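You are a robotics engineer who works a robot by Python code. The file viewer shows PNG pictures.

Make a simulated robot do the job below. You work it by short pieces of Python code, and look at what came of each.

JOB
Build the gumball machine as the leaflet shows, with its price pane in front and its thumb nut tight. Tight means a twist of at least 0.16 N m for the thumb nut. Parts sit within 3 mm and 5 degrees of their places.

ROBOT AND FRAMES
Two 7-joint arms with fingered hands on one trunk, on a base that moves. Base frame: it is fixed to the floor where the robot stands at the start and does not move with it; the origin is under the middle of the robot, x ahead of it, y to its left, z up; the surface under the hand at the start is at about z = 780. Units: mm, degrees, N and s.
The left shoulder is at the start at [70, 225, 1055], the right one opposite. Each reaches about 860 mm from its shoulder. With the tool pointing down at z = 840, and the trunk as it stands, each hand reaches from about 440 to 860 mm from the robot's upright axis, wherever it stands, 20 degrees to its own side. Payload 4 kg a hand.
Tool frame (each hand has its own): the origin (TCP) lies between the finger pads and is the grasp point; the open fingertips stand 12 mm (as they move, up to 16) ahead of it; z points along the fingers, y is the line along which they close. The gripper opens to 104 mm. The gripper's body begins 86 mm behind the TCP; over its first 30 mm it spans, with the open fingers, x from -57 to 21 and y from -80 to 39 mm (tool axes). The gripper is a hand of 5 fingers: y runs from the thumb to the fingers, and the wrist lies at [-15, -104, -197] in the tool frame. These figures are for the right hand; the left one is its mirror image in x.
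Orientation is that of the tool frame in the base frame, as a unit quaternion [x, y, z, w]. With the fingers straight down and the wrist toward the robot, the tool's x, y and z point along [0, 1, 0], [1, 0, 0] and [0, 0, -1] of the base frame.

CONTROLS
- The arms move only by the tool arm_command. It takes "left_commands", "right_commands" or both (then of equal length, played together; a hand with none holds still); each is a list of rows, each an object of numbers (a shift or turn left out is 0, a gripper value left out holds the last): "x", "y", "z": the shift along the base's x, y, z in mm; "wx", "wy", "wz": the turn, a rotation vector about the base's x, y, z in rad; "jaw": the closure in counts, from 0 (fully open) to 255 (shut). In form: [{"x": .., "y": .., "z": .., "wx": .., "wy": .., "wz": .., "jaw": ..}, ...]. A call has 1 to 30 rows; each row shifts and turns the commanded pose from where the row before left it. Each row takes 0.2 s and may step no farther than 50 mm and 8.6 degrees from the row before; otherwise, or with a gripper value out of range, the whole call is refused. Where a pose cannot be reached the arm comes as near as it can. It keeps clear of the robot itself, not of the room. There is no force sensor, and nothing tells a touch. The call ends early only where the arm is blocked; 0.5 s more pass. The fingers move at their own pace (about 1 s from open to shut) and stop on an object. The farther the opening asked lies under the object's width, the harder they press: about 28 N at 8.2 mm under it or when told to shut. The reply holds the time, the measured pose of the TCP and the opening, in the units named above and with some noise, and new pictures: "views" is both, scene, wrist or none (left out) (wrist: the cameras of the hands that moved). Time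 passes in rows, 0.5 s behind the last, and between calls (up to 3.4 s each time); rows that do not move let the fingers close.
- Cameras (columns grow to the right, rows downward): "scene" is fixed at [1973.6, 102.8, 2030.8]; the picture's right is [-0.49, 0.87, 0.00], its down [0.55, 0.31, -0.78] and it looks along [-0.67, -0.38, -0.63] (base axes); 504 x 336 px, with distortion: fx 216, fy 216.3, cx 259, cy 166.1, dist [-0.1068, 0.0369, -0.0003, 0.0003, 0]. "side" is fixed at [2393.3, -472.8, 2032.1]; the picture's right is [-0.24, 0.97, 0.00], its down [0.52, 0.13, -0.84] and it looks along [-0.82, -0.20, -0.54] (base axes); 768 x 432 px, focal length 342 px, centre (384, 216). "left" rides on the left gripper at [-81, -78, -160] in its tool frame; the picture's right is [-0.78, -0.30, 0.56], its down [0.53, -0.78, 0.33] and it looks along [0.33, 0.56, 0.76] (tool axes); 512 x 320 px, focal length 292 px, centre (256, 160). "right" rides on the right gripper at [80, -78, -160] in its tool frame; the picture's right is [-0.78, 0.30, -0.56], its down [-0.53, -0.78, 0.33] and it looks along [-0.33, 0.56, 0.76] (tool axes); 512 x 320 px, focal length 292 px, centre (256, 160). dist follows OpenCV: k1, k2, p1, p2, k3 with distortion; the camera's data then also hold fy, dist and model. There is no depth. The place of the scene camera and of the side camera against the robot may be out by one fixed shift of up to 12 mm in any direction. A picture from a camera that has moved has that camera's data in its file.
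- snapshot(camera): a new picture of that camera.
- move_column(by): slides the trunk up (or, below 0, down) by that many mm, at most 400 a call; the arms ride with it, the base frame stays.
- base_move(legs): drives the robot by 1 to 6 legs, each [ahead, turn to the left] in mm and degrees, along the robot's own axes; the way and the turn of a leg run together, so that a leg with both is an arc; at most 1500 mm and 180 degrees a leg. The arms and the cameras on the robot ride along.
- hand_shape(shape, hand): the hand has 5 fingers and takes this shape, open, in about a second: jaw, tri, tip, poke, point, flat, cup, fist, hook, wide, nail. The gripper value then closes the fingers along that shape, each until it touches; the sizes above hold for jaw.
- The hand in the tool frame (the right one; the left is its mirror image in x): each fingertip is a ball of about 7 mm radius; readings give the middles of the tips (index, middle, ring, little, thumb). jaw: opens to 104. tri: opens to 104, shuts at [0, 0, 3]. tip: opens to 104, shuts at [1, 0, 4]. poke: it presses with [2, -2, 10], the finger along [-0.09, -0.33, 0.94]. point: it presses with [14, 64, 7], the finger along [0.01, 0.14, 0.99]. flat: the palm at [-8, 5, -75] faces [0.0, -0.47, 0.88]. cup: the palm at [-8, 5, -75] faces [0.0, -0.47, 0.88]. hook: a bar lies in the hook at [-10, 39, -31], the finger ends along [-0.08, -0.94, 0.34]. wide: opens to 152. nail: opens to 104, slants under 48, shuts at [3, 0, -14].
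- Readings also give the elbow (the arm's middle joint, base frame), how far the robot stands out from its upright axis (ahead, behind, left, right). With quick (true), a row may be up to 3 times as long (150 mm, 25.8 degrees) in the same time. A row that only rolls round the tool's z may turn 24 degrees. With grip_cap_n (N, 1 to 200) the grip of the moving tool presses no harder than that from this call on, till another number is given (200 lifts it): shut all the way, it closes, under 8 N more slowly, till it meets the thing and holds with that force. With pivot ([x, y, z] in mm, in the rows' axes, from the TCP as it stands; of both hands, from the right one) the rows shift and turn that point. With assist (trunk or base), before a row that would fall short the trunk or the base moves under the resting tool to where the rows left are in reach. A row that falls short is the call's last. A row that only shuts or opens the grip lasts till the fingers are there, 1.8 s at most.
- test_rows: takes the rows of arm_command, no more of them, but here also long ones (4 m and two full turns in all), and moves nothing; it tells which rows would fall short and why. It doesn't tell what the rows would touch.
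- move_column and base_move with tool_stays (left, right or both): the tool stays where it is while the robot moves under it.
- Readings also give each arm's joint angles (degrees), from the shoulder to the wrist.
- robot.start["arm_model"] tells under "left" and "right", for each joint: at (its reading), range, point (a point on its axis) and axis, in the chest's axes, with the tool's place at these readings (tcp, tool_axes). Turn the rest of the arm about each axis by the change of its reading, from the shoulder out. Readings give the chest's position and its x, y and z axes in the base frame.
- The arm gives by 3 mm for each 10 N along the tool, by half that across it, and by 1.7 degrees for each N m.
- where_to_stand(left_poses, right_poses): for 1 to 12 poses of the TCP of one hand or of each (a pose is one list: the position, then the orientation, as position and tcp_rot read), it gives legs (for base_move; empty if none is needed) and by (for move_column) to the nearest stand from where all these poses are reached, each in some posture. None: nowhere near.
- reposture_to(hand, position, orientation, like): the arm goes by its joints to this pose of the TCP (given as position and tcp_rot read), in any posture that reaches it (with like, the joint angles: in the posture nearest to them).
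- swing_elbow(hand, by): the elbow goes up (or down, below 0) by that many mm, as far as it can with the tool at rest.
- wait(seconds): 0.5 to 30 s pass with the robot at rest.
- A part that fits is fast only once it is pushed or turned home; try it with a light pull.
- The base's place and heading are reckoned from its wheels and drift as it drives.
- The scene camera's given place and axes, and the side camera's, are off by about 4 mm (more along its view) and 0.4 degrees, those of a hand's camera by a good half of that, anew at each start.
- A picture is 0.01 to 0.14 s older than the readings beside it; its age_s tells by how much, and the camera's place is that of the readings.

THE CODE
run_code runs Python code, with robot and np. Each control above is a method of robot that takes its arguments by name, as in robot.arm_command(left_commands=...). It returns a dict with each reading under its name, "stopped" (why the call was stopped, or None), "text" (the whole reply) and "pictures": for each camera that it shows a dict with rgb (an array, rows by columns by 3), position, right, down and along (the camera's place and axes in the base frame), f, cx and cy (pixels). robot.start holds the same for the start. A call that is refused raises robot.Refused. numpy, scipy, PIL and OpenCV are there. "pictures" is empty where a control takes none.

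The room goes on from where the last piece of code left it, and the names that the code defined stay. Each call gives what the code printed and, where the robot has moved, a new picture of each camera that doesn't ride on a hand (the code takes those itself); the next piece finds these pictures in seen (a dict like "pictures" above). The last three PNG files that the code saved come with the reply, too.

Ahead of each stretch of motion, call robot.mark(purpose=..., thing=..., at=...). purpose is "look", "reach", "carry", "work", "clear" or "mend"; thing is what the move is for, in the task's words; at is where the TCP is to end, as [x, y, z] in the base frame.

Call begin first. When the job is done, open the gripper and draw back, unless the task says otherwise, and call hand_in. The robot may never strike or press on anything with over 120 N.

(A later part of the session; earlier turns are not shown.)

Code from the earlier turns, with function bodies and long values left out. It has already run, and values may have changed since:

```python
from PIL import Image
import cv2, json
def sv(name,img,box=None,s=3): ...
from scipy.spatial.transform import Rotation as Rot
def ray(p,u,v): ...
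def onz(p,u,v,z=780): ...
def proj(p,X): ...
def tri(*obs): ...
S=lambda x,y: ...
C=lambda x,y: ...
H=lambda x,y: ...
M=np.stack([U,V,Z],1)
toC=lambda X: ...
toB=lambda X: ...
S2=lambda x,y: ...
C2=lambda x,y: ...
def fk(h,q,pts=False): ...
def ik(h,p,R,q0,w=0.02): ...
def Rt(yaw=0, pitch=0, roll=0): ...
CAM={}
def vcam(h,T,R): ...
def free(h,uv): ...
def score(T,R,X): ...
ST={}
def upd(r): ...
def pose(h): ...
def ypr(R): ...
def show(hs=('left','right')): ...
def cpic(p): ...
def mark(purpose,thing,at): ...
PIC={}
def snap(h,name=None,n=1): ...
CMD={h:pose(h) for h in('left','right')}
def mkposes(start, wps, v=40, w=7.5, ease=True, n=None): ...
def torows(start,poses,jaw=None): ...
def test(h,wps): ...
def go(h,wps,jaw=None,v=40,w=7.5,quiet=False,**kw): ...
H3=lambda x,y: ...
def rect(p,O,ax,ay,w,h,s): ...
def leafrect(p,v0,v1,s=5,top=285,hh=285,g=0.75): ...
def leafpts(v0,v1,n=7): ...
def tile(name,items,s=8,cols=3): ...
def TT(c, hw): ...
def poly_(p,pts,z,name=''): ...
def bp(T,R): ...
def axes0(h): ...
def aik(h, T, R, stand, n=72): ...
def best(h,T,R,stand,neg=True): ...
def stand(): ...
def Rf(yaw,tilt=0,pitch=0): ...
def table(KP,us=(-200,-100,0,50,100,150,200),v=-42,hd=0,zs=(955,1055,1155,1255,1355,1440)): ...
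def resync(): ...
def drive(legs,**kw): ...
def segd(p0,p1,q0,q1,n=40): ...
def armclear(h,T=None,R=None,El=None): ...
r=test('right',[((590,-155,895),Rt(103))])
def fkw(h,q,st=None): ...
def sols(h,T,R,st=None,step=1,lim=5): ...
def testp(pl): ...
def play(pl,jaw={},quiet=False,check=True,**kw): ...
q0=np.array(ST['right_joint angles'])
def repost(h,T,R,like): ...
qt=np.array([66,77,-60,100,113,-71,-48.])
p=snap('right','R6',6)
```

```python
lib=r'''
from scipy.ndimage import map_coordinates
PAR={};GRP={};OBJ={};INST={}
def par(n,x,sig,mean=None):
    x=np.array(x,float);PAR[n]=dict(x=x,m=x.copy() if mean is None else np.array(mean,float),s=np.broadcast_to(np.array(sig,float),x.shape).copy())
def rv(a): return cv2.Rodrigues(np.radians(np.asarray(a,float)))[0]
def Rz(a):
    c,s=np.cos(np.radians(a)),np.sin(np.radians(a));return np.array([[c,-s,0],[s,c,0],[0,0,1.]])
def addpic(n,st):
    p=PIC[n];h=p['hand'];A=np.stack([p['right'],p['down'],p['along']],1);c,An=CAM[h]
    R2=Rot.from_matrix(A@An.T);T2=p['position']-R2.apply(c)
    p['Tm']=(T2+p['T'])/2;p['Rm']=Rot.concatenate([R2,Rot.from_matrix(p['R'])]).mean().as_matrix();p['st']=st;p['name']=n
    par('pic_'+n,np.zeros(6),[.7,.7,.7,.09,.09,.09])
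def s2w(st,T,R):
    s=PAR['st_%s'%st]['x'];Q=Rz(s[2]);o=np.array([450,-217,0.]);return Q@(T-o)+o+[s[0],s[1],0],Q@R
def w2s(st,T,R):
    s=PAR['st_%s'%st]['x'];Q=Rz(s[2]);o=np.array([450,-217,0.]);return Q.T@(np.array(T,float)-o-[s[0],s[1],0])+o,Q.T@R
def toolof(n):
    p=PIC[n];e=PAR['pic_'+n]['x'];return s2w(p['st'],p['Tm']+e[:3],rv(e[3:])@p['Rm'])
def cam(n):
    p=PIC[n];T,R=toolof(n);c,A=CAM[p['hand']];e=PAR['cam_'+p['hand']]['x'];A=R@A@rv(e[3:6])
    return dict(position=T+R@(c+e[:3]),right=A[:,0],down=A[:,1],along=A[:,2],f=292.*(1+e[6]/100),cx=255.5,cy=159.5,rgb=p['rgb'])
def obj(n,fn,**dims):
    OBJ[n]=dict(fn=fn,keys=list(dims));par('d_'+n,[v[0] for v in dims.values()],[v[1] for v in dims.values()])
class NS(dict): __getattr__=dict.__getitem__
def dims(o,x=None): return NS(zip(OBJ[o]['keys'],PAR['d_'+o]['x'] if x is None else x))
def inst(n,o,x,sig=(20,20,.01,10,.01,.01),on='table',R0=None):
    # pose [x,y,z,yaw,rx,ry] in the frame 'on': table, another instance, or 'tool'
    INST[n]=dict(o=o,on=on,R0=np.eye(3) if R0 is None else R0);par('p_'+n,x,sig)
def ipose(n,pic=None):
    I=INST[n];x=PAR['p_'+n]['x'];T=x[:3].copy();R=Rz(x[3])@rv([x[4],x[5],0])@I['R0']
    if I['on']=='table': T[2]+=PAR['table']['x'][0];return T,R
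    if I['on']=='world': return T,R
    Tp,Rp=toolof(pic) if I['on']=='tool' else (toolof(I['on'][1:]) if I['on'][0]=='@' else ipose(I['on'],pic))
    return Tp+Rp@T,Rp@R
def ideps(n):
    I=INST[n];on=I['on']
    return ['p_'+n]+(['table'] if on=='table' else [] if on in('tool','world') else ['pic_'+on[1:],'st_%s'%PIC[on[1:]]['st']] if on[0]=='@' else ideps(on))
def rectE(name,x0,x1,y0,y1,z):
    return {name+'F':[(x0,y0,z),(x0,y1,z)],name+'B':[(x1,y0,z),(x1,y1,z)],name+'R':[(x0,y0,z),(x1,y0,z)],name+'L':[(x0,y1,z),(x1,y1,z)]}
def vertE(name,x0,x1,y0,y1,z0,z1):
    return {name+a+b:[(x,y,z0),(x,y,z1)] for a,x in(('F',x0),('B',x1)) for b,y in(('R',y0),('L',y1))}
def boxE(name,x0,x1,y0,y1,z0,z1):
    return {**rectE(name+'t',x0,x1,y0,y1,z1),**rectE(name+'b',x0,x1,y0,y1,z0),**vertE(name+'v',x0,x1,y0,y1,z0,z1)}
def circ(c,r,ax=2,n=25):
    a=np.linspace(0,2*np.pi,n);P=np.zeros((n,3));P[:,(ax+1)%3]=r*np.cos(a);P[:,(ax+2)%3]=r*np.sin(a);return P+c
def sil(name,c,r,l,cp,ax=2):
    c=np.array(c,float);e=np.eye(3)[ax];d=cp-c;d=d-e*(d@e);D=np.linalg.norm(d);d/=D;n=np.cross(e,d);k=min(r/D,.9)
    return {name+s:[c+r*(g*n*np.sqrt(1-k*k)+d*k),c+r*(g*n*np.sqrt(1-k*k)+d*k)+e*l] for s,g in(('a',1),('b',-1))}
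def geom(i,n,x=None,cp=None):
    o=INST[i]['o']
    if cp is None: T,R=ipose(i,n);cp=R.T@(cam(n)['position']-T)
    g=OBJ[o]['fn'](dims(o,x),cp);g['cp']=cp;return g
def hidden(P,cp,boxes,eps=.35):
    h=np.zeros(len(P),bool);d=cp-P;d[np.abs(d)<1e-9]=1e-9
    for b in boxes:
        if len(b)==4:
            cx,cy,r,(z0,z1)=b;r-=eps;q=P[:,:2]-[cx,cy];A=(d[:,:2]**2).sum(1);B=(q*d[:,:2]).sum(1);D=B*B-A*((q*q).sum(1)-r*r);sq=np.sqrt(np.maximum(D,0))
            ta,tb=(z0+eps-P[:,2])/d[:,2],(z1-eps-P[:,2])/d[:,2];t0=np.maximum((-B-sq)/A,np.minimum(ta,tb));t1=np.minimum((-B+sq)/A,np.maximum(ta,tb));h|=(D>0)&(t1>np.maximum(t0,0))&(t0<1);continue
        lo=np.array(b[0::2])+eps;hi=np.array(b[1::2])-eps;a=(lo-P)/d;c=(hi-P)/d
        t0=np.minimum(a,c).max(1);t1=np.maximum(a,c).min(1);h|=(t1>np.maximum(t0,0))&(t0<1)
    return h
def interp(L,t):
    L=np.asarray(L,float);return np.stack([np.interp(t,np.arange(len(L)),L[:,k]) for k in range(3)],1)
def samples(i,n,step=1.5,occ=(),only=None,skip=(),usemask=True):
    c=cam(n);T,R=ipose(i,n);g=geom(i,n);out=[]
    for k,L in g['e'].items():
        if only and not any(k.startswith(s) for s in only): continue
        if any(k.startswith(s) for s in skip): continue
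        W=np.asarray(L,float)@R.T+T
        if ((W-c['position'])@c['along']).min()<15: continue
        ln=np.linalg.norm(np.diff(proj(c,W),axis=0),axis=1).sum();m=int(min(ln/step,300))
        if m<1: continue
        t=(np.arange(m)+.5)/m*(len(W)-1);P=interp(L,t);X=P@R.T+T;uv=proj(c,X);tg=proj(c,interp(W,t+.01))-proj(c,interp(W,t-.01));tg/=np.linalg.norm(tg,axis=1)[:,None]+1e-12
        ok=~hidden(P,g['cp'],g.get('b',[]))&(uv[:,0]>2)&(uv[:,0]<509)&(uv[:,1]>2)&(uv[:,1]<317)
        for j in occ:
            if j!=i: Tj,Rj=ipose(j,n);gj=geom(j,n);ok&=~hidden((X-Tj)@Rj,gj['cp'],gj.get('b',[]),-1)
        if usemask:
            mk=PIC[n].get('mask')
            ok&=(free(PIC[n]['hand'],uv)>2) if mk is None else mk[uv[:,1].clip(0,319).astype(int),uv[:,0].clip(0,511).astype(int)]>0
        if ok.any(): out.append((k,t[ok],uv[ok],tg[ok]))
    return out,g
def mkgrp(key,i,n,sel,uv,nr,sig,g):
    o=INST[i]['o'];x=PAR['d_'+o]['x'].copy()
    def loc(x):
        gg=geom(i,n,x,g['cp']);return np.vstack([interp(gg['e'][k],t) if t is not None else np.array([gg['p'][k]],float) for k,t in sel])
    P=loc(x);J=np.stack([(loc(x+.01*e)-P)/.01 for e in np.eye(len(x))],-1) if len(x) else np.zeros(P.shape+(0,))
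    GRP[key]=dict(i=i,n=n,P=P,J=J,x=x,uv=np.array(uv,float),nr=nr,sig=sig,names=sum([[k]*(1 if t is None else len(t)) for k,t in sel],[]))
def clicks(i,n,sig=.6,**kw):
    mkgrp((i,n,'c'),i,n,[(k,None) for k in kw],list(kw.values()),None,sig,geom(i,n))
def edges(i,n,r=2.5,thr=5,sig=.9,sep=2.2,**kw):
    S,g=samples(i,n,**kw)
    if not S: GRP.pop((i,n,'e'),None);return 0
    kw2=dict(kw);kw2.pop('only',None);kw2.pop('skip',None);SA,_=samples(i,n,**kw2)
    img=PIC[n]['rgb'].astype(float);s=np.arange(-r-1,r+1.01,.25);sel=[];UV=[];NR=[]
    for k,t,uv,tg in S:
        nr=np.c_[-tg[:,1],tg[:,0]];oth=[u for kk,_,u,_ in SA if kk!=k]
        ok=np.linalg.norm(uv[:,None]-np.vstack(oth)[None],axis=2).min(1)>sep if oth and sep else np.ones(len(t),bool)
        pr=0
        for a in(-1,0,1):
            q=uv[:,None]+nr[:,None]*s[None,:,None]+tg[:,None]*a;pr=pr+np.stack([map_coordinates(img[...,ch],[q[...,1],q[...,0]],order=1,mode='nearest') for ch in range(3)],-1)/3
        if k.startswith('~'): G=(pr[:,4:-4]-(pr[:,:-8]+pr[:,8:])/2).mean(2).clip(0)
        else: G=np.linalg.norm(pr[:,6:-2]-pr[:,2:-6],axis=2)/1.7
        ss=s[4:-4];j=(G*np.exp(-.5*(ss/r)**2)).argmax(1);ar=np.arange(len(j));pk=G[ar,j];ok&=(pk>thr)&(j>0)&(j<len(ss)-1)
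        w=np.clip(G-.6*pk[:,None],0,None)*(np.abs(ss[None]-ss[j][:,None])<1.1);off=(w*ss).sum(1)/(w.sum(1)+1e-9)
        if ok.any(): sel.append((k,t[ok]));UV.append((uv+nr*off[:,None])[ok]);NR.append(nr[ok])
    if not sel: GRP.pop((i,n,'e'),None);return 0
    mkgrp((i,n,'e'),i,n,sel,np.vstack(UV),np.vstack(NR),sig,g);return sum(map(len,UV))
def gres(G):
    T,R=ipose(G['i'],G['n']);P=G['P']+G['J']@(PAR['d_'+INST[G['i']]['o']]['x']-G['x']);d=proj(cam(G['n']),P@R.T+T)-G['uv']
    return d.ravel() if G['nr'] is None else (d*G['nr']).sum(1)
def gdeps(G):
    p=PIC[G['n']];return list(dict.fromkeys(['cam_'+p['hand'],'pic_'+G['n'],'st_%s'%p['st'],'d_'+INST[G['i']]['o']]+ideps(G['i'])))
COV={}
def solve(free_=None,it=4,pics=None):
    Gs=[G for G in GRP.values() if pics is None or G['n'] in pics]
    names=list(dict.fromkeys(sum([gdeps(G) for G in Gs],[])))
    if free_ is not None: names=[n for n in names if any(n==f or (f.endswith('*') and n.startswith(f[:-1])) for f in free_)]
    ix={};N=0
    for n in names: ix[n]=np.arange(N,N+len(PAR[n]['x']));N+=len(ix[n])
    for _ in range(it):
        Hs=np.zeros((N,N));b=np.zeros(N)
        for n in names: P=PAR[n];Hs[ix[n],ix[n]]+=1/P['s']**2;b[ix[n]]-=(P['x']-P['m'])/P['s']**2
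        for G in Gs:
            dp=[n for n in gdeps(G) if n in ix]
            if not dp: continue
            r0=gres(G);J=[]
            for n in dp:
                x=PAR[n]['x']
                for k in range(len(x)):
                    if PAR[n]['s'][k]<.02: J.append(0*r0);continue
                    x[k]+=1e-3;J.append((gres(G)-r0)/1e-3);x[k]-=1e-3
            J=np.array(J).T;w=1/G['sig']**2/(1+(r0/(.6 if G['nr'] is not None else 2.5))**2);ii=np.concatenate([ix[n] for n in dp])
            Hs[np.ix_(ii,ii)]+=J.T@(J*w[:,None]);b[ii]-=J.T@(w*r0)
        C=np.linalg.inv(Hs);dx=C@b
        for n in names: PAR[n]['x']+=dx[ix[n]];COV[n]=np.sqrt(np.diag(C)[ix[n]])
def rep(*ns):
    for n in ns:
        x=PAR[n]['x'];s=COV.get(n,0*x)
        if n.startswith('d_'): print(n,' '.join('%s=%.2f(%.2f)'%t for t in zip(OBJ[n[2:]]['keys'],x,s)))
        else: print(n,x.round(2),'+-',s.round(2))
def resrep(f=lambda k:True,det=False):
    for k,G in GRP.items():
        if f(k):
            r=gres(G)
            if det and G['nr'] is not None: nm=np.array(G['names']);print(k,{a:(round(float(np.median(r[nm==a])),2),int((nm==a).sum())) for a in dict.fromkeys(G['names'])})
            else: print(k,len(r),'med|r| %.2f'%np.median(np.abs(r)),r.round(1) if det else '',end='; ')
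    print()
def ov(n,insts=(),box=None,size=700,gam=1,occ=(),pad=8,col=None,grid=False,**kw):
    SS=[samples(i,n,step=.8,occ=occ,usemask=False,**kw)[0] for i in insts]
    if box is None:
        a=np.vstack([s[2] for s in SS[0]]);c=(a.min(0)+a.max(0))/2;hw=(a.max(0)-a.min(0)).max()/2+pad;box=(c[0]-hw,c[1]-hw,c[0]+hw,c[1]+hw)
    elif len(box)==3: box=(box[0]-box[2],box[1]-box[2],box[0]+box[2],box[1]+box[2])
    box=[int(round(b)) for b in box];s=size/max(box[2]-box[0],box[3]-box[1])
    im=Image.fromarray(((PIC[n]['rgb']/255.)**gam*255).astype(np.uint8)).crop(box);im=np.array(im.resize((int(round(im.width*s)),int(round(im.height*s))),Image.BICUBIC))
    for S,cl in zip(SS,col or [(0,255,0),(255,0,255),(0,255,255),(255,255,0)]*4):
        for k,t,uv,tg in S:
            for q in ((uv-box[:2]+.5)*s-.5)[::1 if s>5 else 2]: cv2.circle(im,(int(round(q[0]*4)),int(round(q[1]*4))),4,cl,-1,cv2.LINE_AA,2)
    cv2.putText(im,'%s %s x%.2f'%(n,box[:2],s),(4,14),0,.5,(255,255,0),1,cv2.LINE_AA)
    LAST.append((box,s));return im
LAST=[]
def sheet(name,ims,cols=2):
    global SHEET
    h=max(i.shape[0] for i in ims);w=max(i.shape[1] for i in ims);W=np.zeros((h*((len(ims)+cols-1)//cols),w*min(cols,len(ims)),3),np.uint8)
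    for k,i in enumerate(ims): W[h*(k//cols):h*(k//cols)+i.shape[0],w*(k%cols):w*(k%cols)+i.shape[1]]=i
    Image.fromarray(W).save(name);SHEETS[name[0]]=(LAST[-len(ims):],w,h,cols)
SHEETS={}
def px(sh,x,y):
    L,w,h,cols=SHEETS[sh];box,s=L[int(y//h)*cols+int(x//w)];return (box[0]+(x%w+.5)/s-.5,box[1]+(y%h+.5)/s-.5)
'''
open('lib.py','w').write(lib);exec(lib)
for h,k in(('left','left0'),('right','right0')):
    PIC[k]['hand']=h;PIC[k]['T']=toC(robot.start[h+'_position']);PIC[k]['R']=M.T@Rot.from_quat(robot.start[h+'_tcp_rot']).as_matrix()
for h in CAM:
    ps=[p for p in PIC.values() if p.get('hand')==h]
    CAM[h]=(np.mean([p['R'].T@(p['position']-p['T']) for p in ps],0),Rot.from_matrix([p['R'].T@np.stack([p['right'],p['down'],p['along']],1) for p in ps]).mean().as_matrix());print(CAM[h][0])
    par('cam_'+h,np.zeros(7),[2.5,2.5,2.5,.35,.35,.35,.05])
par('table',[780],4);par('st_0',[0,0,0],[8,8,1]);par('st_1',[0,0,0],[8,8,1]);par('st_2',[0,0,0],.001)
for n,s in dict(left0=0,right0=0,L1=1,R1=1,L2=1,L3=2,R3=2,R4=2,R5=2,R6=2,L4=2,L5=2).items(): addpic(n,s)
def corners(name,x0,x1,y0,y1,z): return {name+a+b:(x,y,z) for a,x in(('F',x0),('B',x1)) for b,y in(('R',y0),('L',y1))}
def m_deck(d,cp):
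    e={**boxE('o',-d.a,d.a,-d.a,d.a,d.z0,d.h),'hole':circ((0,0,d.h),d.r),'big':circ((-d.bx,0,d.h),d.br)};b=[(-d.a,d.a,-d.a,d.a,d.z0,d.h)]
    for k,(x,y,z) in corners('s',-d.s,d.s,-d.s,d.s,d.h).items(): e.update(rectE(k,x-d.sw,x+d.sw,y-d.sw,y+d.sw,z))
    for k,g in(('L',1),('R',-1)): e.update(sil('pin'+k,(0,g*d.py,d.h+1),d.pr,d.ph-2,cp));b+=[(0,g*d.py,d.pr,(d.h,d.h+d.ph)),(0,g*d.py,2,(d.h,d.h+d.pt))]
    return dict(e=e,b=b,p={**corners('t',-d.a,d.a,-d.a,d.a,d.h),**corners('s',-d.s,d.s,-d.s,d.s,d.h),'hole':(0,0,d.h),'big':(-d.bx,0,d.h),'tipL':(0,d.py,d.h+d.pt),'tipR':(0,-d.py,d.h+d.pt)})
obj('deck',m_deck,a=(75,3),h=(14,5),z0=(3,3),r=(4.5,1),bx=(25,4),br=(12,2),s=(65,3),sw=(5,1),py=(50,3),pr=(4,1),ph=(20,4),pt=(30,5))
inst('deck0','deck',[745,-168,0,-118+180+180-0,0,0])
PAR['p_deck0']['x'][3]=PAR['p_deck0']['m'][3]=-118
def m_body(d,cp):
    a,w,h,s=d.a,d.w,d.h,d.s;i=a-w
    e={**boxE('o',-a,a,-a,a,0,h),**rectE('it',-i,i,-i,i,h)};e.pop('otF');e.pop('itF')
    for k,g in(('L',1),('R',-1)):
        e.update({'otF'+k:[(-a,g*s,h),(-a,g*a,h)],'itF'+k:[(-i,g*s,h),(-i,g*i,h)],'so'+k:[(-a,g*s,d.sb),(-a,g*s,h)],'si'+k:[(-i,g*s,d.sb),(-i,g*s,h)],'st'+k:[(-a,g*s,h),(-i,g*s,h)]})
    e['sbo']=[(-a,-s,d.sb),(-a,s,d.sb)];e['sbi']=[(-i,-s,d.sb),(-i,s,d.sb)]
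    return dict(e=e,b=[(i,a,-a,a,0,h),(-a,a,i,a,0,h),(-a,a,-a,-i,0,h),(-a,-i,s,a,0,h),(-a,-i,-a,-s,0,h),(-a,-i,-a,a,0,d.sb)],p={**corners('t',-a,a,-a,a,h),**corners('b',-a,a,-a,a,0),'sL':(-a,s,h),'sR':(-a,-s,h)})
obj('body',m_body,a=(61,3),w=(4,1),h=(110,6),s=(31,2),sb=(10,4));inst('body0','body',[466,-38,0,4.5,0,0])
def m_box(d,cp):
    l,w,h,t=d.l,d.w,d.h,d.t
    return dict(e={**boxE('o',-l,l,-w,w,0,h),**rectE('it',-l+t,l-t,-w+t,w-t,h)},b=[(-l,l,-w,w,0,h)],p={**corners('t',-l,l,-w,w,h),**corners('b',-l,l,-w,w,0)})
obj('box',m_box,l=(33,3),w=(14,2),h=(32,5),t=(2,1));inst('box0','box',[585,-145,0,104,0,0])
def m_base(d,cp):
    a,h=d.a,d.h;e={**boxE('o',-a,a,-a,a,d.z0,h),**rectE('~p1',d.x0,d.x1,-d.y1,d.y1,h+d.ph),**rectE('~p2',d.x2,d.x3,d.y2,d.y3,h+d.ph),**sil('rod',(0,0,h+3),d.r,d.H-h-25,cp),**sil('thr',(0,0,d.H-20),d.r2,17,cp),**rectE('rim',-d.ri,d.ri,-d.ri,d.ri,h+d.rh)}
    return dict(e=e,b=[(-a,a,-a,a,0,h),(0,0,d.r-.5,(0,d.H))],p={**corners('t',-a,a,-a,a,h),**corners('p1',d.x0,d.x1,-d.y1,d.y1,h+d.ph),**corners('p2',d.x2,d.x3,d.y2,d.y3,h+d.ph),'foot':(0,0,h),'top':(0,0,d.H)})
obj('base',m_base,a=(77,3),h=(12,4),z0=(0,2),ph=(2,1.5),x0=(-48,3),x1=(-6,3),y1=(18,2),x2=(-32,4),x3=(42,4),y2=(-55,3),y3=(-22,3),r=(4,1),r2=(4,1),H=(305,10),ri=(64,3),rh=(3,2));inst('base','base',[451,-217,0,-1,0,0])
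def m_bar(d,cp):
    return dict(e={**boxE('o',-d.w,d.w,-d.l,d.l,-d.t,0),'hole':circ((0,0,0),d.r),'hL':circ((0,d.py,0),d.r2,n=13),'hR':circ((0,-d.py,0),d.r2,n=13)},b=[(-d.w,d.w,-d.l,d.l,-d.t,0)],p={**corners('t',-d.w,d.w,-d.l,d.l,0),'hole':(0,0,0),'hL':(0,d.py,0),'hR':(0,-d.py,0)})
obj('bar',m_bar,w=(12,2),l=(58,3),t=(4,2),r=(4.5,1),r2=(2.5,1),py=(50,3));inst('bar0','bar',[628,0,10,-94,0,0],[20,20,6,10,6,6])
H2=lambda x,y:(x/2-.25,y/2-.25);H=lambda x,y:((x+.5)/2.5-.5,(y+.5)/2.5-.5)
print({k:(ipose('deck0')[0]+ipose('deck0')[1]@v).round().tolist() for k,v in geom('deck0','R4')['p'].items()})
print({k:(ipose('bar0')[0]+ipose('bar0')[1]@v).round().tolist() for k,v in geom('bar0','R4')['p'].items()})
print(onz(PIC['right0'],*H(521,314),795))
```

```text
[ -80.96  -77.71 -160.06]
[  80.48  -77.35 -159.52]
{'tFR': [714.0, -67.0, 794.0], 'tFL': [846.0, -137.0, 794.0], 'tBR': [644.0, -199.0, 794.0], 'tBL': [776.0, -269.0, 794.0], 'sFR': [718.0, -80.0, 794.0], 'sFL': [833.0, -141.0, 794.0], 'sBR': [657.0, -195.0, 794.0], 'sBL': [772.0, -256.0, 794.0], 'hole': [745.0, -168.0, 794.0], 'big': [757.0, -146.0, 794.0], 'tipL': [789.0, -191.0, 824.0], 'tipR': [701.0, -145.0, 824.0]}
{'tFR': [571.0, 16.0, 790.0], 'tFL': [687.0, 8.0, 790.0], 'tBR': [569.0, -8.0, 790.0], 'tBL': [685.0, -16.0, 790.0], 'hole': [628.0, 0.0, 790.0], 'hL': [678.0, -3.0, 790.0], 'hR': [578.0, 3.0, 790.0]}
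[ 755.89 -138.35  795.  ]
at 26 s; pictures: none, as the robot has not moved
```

```python
clicks('deck0','right0',sFR=H(421,266),sFL=H(584,268),sBL=H(630,428),sBR=H(466,455),hole=H(531,352),big=H(521,315))
clicks('deck0','L1',sFR=H(840,225),sFL=H(840,99),sBL=H(1001,43),sBR=H(1014,180),hole=H(918,135),big=H(883,146))
clicks('deck0','L3',sFR=H2(691,362),sFL=H2(623,305),sBL=H2(697,229),sBR=H2(776,277),hole=H2(694,292),big=H2(677,309))
clicks('deck0','L2',sFR=H2(540,328),sBL=H2(562,222),sBR=H2(605,259),big=H2(537,287))
clicks('deck0','R3',sBL=H2(236,101),sBR=H2(95,131),hole=H2(128,52),big=H2(111,26))
clicks('deck0','R4',sFR=H(545,151),sFL=H(694,226),sBR=H(523,312),hole=H(618,263),big=H(620,231))
clicks('deck0','R5',sFR=H(748,488),sBR=H(587,644),sFL=H(876,686))
clicks('body0','L1',tBR=H(938,333),tBL=H(778,453),tFR=H(1083,497),tFL=H(877,620),bFR=H(1103,539),bFL=H(929,639))
clicks('body0','R4',tBR=H(306,40),bBR=H(268,175))
clicks('body0','R5',tBR=H(549,207),bBR=H(443,327),bFR=H(178,175),tBL=H(632,27))
clicks('body0','R6',tBR=H(609,222),bBR=H(467,366),bFR=H(189,136),tBL=H(748,48))
clicks('body0','L3',tBR=H2(853,343),tBL=H2(826,492))
clicks('body0','L2',tBR=H2(616,304),tBL=H2(582,406),tFR=H2(724,308),bFL=H2(733,465),bFR=H2(761,357))
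clicks('body0','right0',tBR=H(183,366),bBR=H(166,440))
clicks('box0','R6',tBL=H(528,441),tBR=H(591,473),tFR=H(523,663),tFL=H(453,628),bFL=H(414,636))
clicks('box0','R5',tBL=H(509,381),tBR=H(562,400),tFR=H(539,546),tFL=H(481,528),bFL=H(449,543))
clicks('box0','R4',tBL=H(355,180),tBR=H(393,172),tFR=H(455,273),tFL=H(414,286),bBL=H(339,215),bFL=H(399,314))
clicks('box0','L3',tBL=H2(811,350),tBR=H2(808,350),tFR=H2(811,290),tFL=H2(837,287));GRP.pop(('box0','L3','c'))
clicks('base','R4',tBL=H(303,254),tBR=H(375,533),p1FL=H(7,385),p1BL=H(130,374),p1BR=H(145,450),p1FR=H(21,470),p2FL=H(84,471),p2BL=H(275,439),p2BR=H(290,503),p2FR=H(97,546),foot=H(163,415))
clicks('base','R5',tBL=H(397,412),p2BL=H(151,586),p2BR=H(77,684),foot=H(74,467))
clicks('base','R6',tBL=H(383,461))
clicks('base','R3',tBR=H2(129,313),p2BL=H2(23,305),p2BR=H2(66,328))
clicks('base','R1',tFL=H(8,159),tBL=H(172,40),tBR=H(355,173),tFR=H(240,303),p1FL=H(133,187),p1BL=H(173,151),p1BR=H(222,184),p1FR=H(183,219),p2FL=H(207,207),p2BL=H(270,148),p2BR=H(308,174),p2FR=H(249,235))
clicks('base','L2',tFL=H2(802,318),tBL=H2(669,300),tBR=H2(713,196),tFR=H2(845,195),top=H2(641,78))
clicks('base','L3',tBL=H2(889,333),tBR=H2(934,195),top=H2(995,11))
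clicks('base','right0',tBL=H(240,512),tBR=H(427,737),top=H(348,780))
clicks('base','L1',tBL=H(1049,338),tFL=H(1212,545))
clicks('bar0','right0',hole=H(226,224),hL=H(305,199),hR=H(136,254))
clicks('bar0','L3',hole=H2(742,452),hL=H2(698,438),hR=H2(795,469))
clicks('bar0','R4',hole=H(395,52),hL=H(468,66))
clicks('bar0','R5',hR=H(597,254),hole=H(664,311))
clicks('bar0','R6',hR=H(664,313))
solve(it=6)
rep('cam_left','cam_right','table','st_0','st_1','d_deck','p_deck0','d_body','p_body0','d_box','p_box0','d_base','p_base','d_bar','p_bar0');resrep()
```

```text
cam_left [ 1.48 -2.    0.59 -0.24 -0.45  0.19  0.  ] +- [1.32 1.38 1.92 0.16 0.13 0.15 0.05]
cam_right [ 0.07  0.58 -0.43  0.03  0.25 -0.01  0.01] +- [1.   0.95 1.72 0.13 0.1  0.15 0.05]
table [780.69] +- [1.98]
st_0 [-0.48  0.45 -0.1 ] +- [1.14 1.19 0.16]
st_1 [ 2.42 -1.15 -0.08] +- [0.98 0.94 0.15]
d_deck a=75.00(3.00) h=19.27(1.03) z0=3.00(3.00) r=4.50(1.00) bx=28.74(0.58) br=12.00(2.00) s=66.14(0.31) sw=5.00(1.00) py=50.00(3.00) pr=4.00(1.00) ph=20.00(4.00) pt=30.00(5.00)
p_deck0 [ 742.79 -166.9     0.   -117.64    0.      0.  ] +- [1.43 1.24 0.01 0.23 0.01 0.01]
d_body a=61.68(0.25) w=4.00(1.00) h=108.30(0.67) s=31.00(2.00) sb=10.00(4.00)
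p_body0 [466.64 -32.66   0.     4.44   0.     0.  ] +- [0.82 0.89 0.01 0.22 0.01 0.01]
d_box l=33.73(0.25) w=12.97(0.21) h=34.10(0.84) t=2.00(1.00)
p_box0 [ 587.48 -143.52    0.    104.86    0.      0.  ] +- [0.91 0.96 0.01 0.34 0.01 0.01]
d_base a=78.37(0.29) h=11.82(0.83) z0=0.00(2.00) ph=5.92(0.80) x0=-50.94(0.45) x1=-9.04(0.45) y1=18.05(0.28) x2=-31.92(0.47) x3=42.60(0.39) y2=-54.75(0.37) y3=-22.65(0.34) r=4.00(1.00) r2=4.00(1.00) H=292.24(1.37) ri=64.00(3.00) rh=3.00(2.00)
p_base [ 455.16 -221.96    0.     -1.45    0.      0.  ] +- [0.7  0.7  0.01 0.21 0.01 0.01]
d_bar w=12.00(2.00) l=58.00(3.00) t=4.00(2.00) r=4.50(1.00) r2=2.50(1.00) py=51.99(0.58)
p_bar0 [633.65   1.74   6.5  -92.83  -0.65   0.  ] +- [1.22 1.23 1.07 0.69 1.06 6.  ]
('deck0', 'right0', 'c') 12 med|r| 0.14 ; ('deck0', 'L1', 'c') 12 med|r| 0.10 ; ('deck0', 'L3', 'c') 12 med|r| 0.07 ; ('deck0', 'L2', 'c') 8 med|r| 0.31 ; ('deck0', 'R3', 'c') 8 med|r| 0.37 ; ('deck0', 'R4', 'c') 10 med|r| 0.14 ; ('deck0', 'R5', 'c') 6 med|r| 0.15 ; ('body0', 'L1', 'c') 12 med|r| 0.54 ; ('body0', 'R4', 'c') 4 med|r| 0.24 ; ('body0', 'R5', 'c') 8 med|r| 0.27 ; ('body0', 'R6', 'c') 8 med|r| 0.33 ; ('body0', 'L3', 'c') 4 med|r| 0.39 ; ('body0', 'L2', 'c') 10 med|r| 0.17 ; ('body0', 'right0', 'c') 4 med|r| 0.57 ; ('box0', 'R6', 'c') 10 med|r| 0.60 ; ('box0', 'R5', 'c') 10 med|r| 0.22 ; ('box0', 'R4', 'c') 12 med|r| 0.35 ; ('base', 'R4', 'c') 22 med|r| 0.26 ; ('base', 'R5', 'c') 8 med|r| 0.43 ; ('base', 'R6', 'c') 2 med|r| 0.34 ; ('base', 'R3', 'c') 6 med|r| 0.27 ; ('base', 'R1', 'c') 24 med|r| 0.25 ; ('base', 'L2', 'c') 10 med|r| 0.30 ; ('base', 'L3', 'c') 6 med|r| 0.18 ; ('base', 'right0', 'c') 6 med|r| 0.20 ; ('base', 'L1', 'c') 4 med|r| 0.26 ; ('bar0', 'right0', 'c') 6 med|r| 0.29 ; ('bar0', 'L3', 'c') 6 med|r| 0.44 ; ('bar0',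 'R4', 'c') 4 med|r| 0.27 ; ('bar0', 'R5', 'c') 4 med|r| 0.17 ; ('bar0', 'R6', 'c') 2 med|r| 0.25 ;
at 26 s; pictures: none, as the robot has not moved
```

```python
allp=['left0','right0','L1','R1','L2','L3','R3','R4','R5','R6']
OCC=['deck0','body0','box0','base']
PAR['d_bar']['s'][:]=[2,3,2,1,1,3];PAR['p_bar0']['x'][2]=PAR['p_bar0']['m'][2]=7
for it in range(2):
    for n in allp:
        for i in ['deck0','body0','box0','base','bar0']:
            sk={'base':('rim','ob','ov'),'deck0':('ob','ov'),'bar0':('ob','ov')}.get(i,())
            if n in('L1','L2','L3','left0') and i=='body0': sk=('obL','ovBL','ovFL')
            edges(i,n,r=2 if it else 2.5,occ=OCC,skip=sk)
    solve(it=3)
rep('cam_left','cam_right','table','st_0','st_1','d_deck','p_deck0','d_body','p_body0','d_box','p_box0','d_base','p_base','d_bar','p_bar0',*['pic_'+n for n in allp[1:]])
sheet('a.png',[ov('R6',['box0']),ov('R4',['base'],box=(0,70,170,240),gam=.6),ov('R5',['base'],box=(0,110,170,300),gam=.6),ov('right0',['deck0'])])
```

```text
cam_left [ 1.21 -4.67  0.14 -0.07 -0.44  0.12 -0.01] +- [0.88 0.89 1.75 0.11 0.09 0.11 0.05]
cam_right [ 1.93  0.1  -0.81 -0.07  0.46 -0.07  0.02] +- [0.7  0.72 1.63 0.09 0.06 0.11 0.05]
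table [779.32] +- [1.72]
st_0 [-0.22  0.21 -0.1 ] +- [0.97 0.98 0.11]
st_1 [ 2.19  0.13 -0.17] +- [0.77 0.74 0.09]
d_deck a=75.46(0.19) h=21.28(0.38) z0=3.00(3.00) r=3.86(0.30) bx=28.99(0.25) br=12.74(0.17) s=66.19(0.22) sw=4.77(0.25) py=51.97(0.24) pr=4.64(0.14) ph=19.98(4.00) pt=30.00(5.00)
p_deck0 [ 742.38 -167.49    0.   -117.69    0.      0.  ] +- [0.98 1.03 0.01 0.16 0.01 0.01]
d_body a=62.61(0.14) w=4.61(0.05) h=109.05(0.28) s=31.32(0.61) sb=14.14(1.45)
p_body0 [465.78 -32.14   0.     4.42   0.     0.  ] +- [0.64 0.63 0.01 0.15 0.01 0.01]
d_box l=33.87(0.14) w=13.29(0.10) h=37.09(0.41) t=2.11(0.11)
p_box0 [ 586.69 -144.72    0.    104.52    0.      0.  ] +- [0.69 0.74 0.01 0.21 0.01 0.01]
d_base a=78.58(0.18) h=14.37(0.28) z0=0.00(2.00) ph=5.07(0.25) x0=-50.14(0.19) x1=-8.10(0.11) y1=18.06(0.10) x2=-31.16(0.18) x3=43.16(0.14) y2=-55.34(0.16) y3=-23.03(0.10) r=4.05(0.02) r2=3.79(0.20) H=293.69(0.94) ri=64.00(3.00) rh=3.00(2.00)
p_base [ 453.97 -221.77    0.     -1.7     0.      0.  ] +- [0.55 0.57 0.01 0.15 0.01 0.01]
d_bar w=12.43(0.22) l=59.15(0.66) t=4.00(2.00) r=3.92(0.27) r2=2.39(0.24) py=52.04(0.33)
p_bar0 [633.31   1.04   7.99 -93.34  -0.35  -0.88] +- [0.9  0.9  0.37 0.31 0.41 1.45]
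pic_right0 [-0.    0.   -0.06  0.07 -0.05 -0.  ] +- [0.7  0.7  0.42 0.05 0.05 0.09]
pic_L1 [-0.17 -0.02  0.19  0.04 -0.07  0.04] +- [0.63 0.64 0.55 0.07 0.07 0.07]
pic_R1 [ 0.48  0.11 -0.12 -0.04 -0.04 -0.06] +- [0.63 0.62 0.62 0.06 0.07 0.07]
pic_L2 [-0.29 -0.09  0.11 -0.04  0.07 -0.04] +- [0.61 0.61 0.59 0.06 0.07 0.07]
pic_L3 [ 0.27  0.28 -0.34  0.06 -0.03 -0.  ] +- [0.62 0.61 0.55 0.07 0.06 0.08]
pic_R3 [-0.13 -0.3  -0.13 -0.04  0.03  0.01] +- [0.59 0.59 0.62 0.07 0.07 0.06]
pic_R4 [-0.35  0.28  0.09 -0.09 -0.04 -0.04] +- [0.42 0.42 0.39 0.06 0.05 0.05]
pic_R5 [ 0.    0.09  0.08 -0.05  0.03  0.06] +- [0.44 0.44 0.37 0.05 0.05 0.05]
pic_R6 [ 0.19 -0.35  0.2  -0.    0.06  0.03] +- [0.49 0.49 0.42 0.06 0.06 0.06]
at 26 s; pictures: a.png
```

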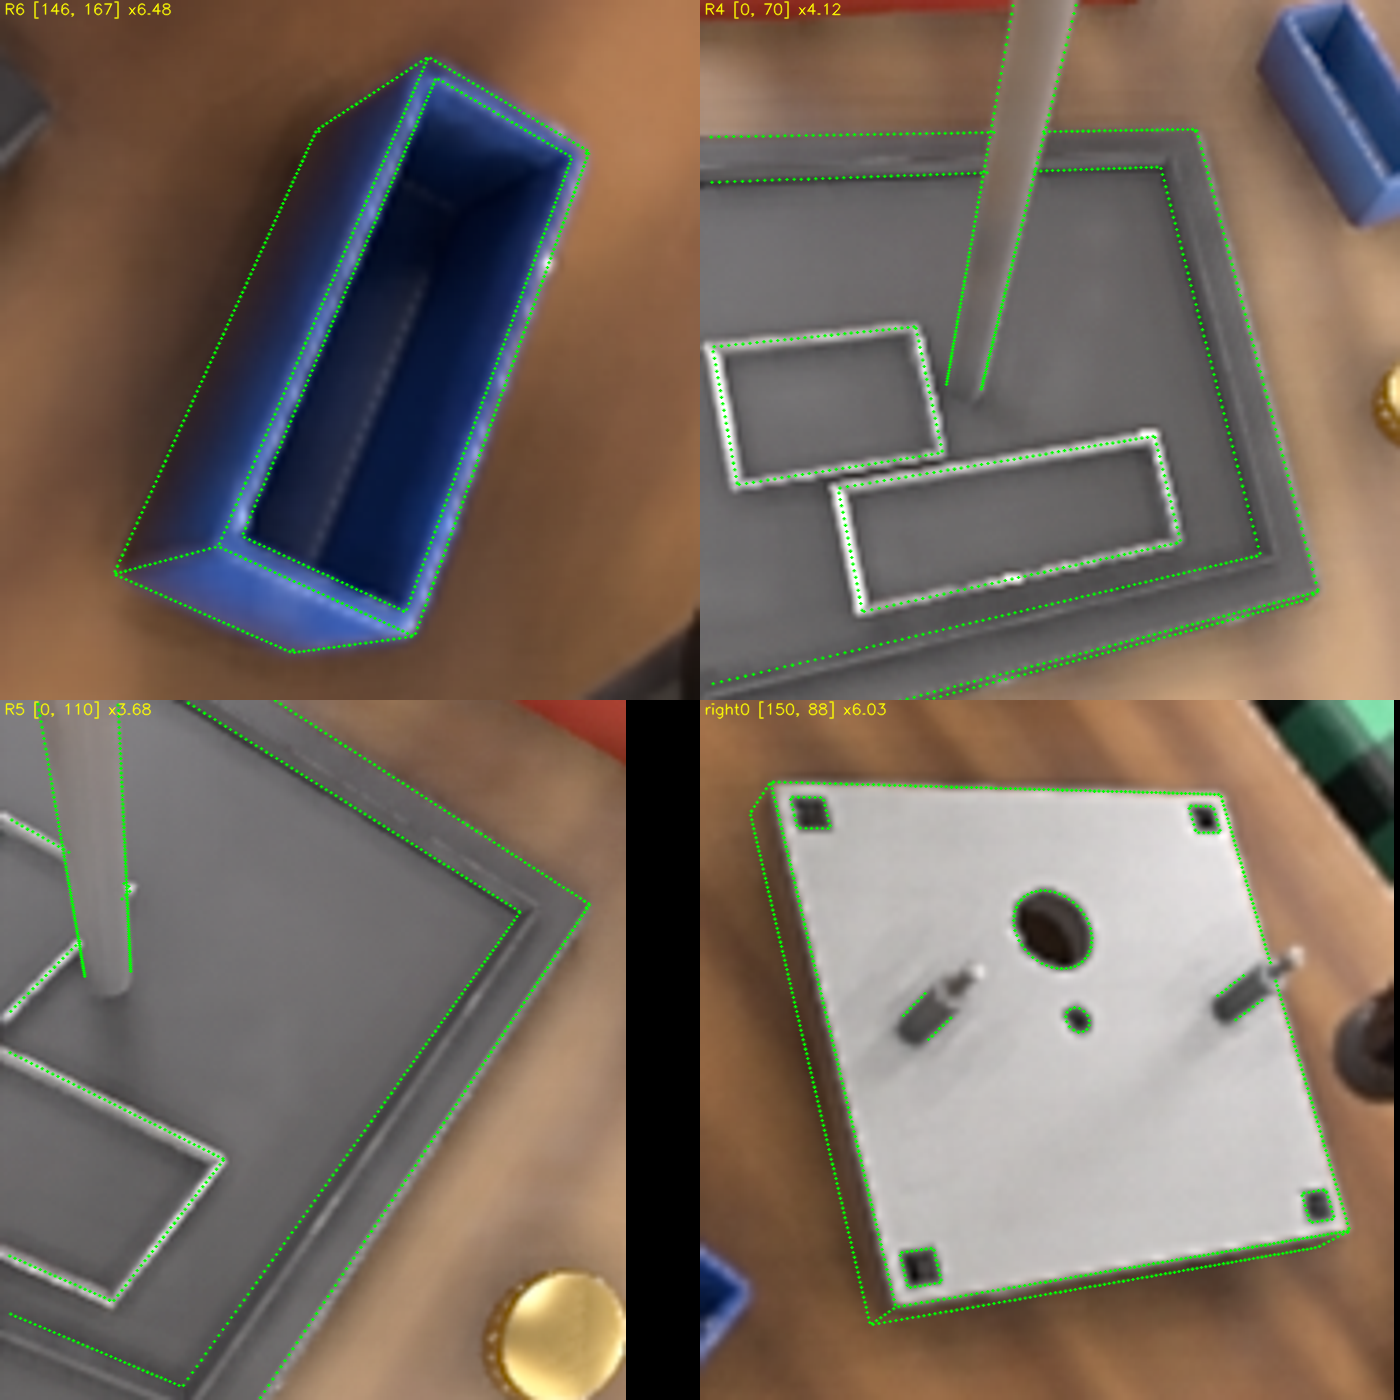

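```python
STN=2
def take(h,n,k=6):
    snap(h,n,k);addpic(n,STN);return PIC[n]
T,R=ipose('box0');Rg=Rt(PAR['p_box0']['x'][3]);G=np.array([T[0],T[1],804.5])
mark('reach','coin box',G)
go('right',[(G+[0,0,25],Rg),(G,Rg)],jaw=30,v=25)
take('right','R7');print(ST['right_fingertips'])
edges('box0','R7',occ=OCC);edges('base','R7',occ=OCC,skip=('rim','ob','ov'));edges('body0','R7',occ=OCC)
solve(['pic_R7']);rep('pic_R7');T7,R7=toolof('R7');print('box in tool',R7.T@(ipose('box0')[0]-T7),T7-CMD['right'][0])
sheet('a.png',[ov('R7',['box0','base','body0'],box=(100,60,360,320),size=900)])
```

```text
EXTRA {"right joints allow a turn about the tool's z of": [230.0, -100.0]}
right at [ 588.  -144.6  804.1] ypr [104.4  -0.    0.3] err [ 1.3  0.1 -0.4] [-0.1  0.3 -0.1] w 90.2 q [63, 26, -69, 65, 100, -76, -75] elb [ 363 -401 1022] {'cam': 53, 'wrist': 119, 'fore': 58, 'leaf': 289} n 4 t 27.0
[[8.7, 52.7, 3.7], [-8.8, 53.3, 4.5], [-25.2, -6.9, -55.7], [-35.7, -8.0, -61.9], [0.8, -53.0, 2.6]]
pic_R7 [-0.39  0.39  0.12  0.09  0.02 -0.08] +- [0.08 0.16 0.14 0.07 0.06 0.06]
box in tool [ 1.77 -1.05 24.23] [ 1.58  1.44 -0.96]
at 27 s; pictures: scene, side, a.png
```

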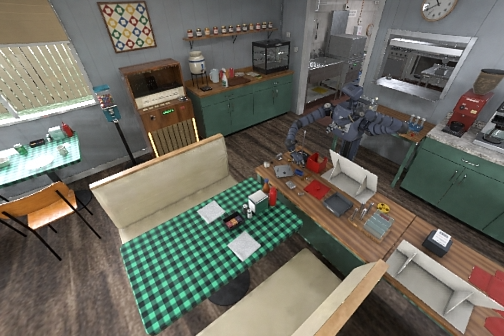

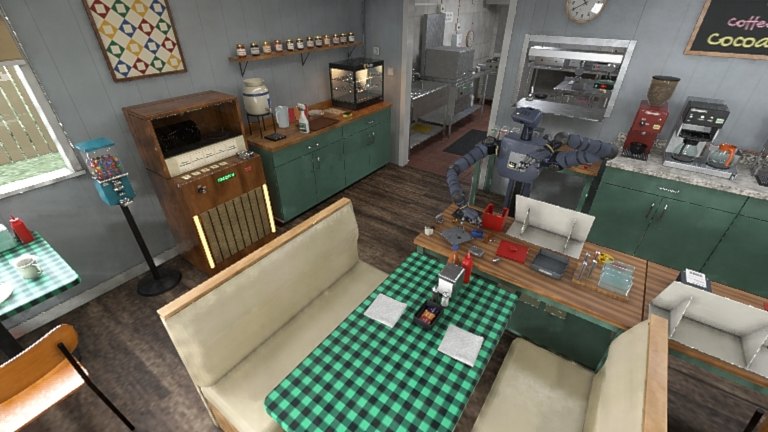

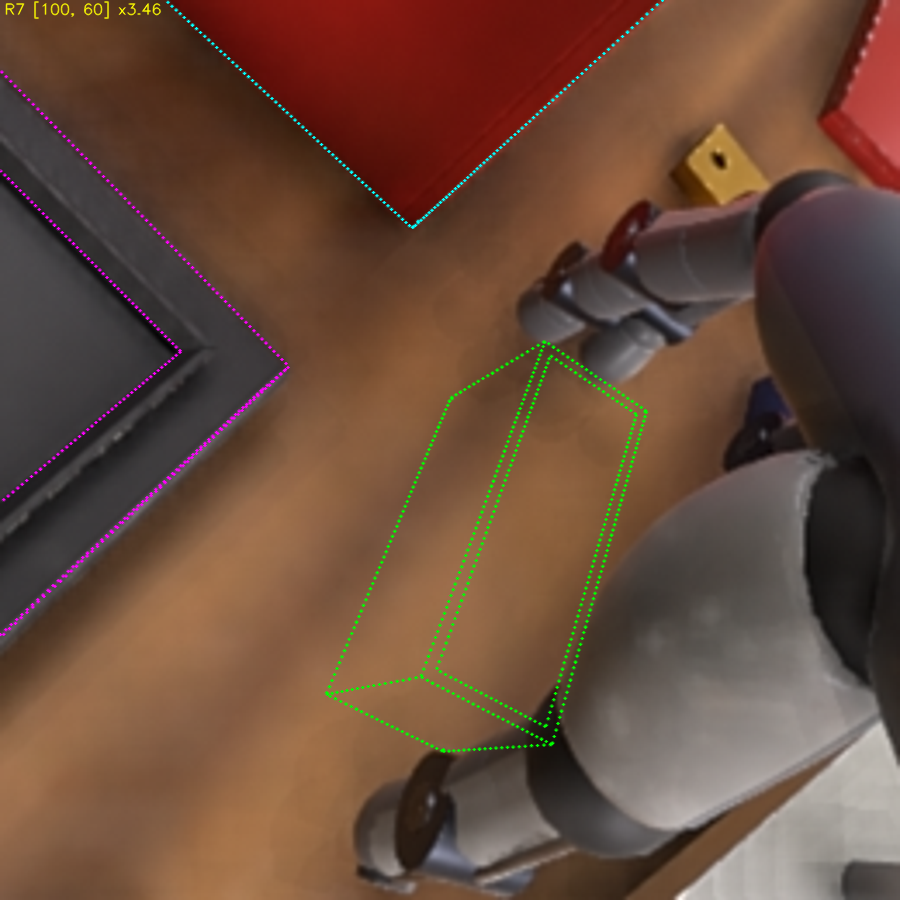

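```python
take('left','L7');GRP.pop(('box0','R7','e'),None)
sheet('a.png',[ov('L7',['box0'],box=(330,60,470,200),size=800),ov('R7',[],box=(220,120,380,280),size=800,gam=.6)])
sv('side.png',seen['side']['rgb'],(430,190,520,260),10)
```

```text
at 27 s; pictures: a.png, side.png
```

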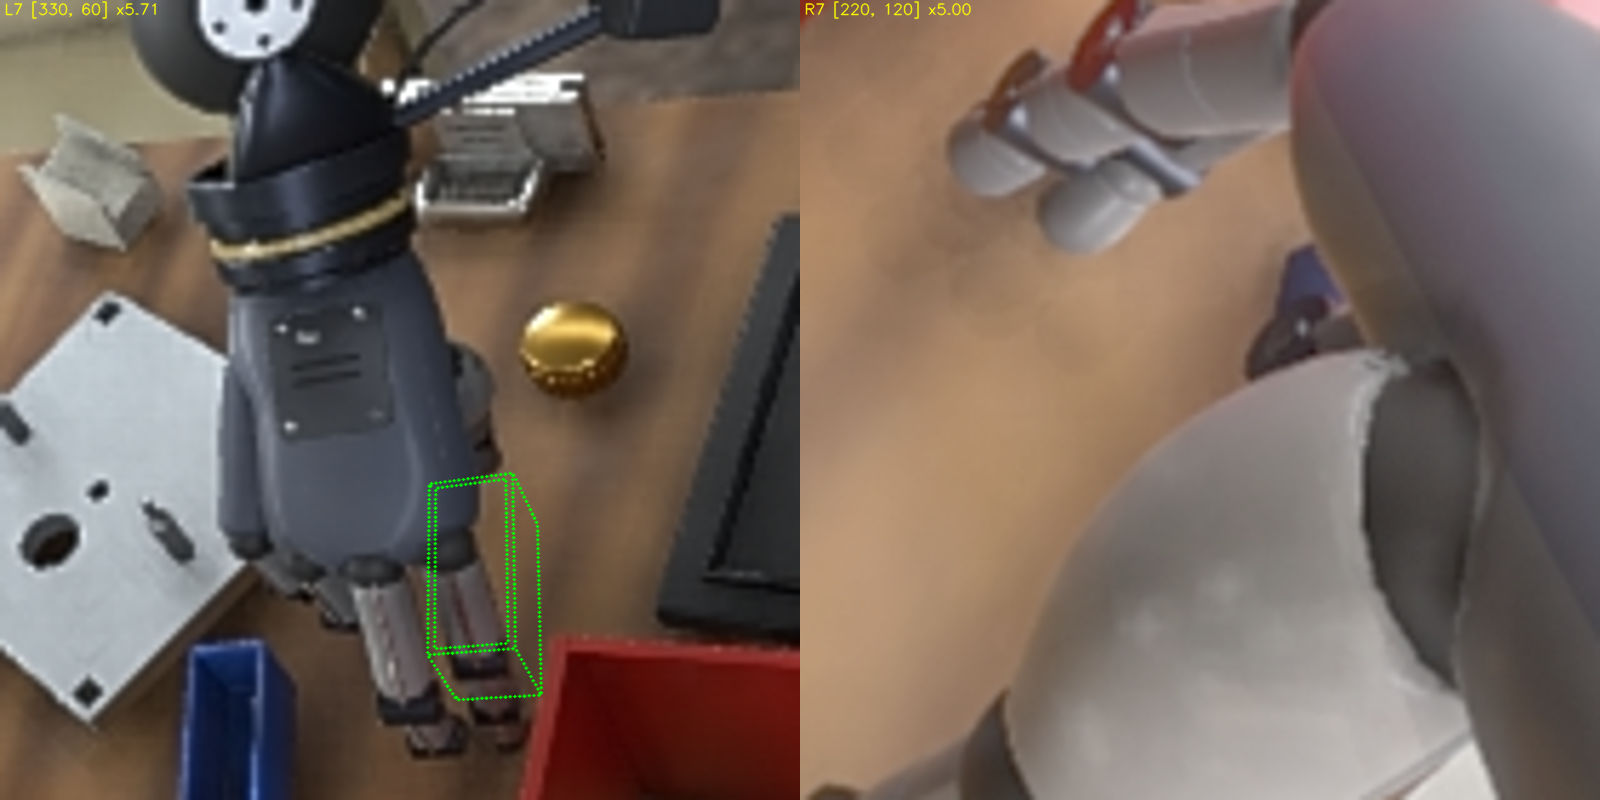

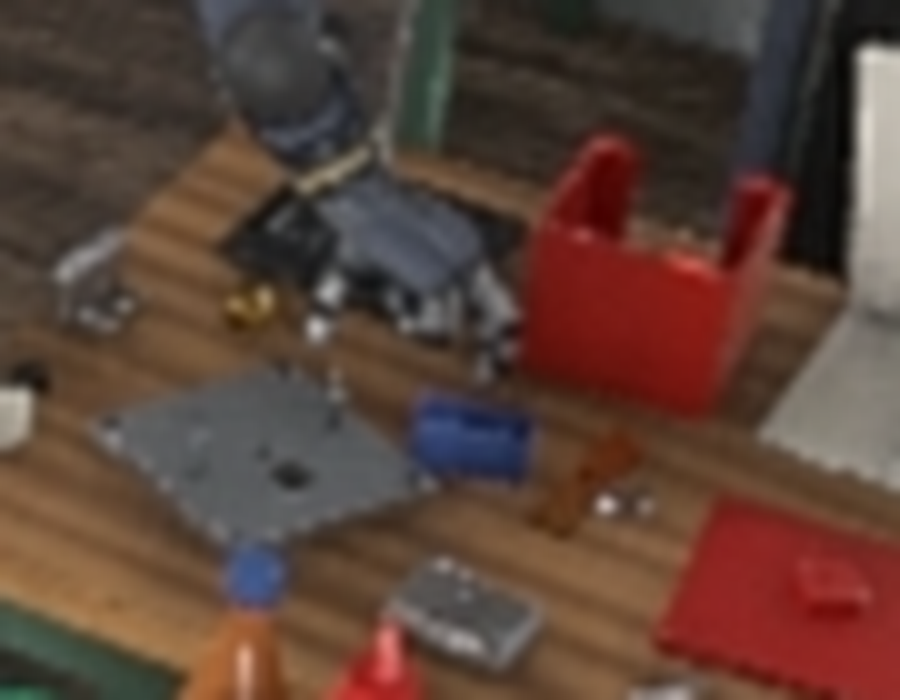

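```python
cL,cR=cam('L7'),cam('R7');T7,R7=toolof('R7')
for nm,a,b in [('ringPIP',(338,612),(1275,352)),('midPIP',(410,708),None),('idxPIP',(478,662),(1103,48)),('idxDIP',(495,714),(1018,92)),('idxtip',(508,735),(990,155)),('midtip',(448,738),(1083,210))]:
    if b: X,e=tri((cL,*px('a',*a)),(cR,*px('a',*b)));print(nm,R7.T@(X-T7),e)
print('ring ray at x=-25',[ (R7.T@(ray(cR,*px('a',1275,352))[0]+ray(cR,*px('a',1275,352))[1]*d-T7)).round() for d in(170,180,190,200)])
a=onz(cL,*px('a',191,645),816.4);b=onz(cL,*px('a',267,642),816.4);print(a,b,np.linalg.norm(a-b))
inst('box1','box',[*((a+b)/2)[:2]+np.array([-6,33]),0,100,0,0])
clicks('box1','L7',tFR=px('a',191,645),tFL=px('a',267,642));solve(['p_box1'])
for n in ['L7']:
    for i in['deck0','body0','bar0']: edges(i,n,occ=OCC,skip=('ob','ov'))
for r_ in(4,3,2): edges('box1','L7',r=r_);solve(['p_box1','pic_L7'])
rep('p_box1','pic_L7')
sheet('a.png',[ov('L7',['box1','deck0','bar0','body0'],box=(290,110,440,260),size=900)])
```

```text
ringPIP [-30.19  25.68 -29.97] [5.2, 5.2]
idxPIP [ 12.47  48.12 -32.81] [3.4, 3.4]
idxDIP [11.07 54.89 -7.9 ] [2.8, 2.8]
idxtip [ 8.09 54.58  7.98] [0.4, 0.4]
midtip [-9.88 55.34  6.65] [0.3, 0.3]
ring ray at x=-25 [array([ -9.,  11., -48.]), array([-15.,  17., -41.]), array([-20.,  22., -35.]), array([-25.,  27., -28.])]
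[672.46 -98.83 816.4 ] [ 645.29 -104.5   816.4 ] 27.753718812667678
p_box1 [650.56 -68.4    0.   103.91   0.     0.  ] +- [0.5  0.6  0.01 0.98 0.01 0.01]
pic_L7 [-0.57 -0.11 -0.26  0.02 -0.01  0.03] +- [0.37 0.4  0.53 0.06 0.06 0.05]
at 27 s; pictures: a.png
```

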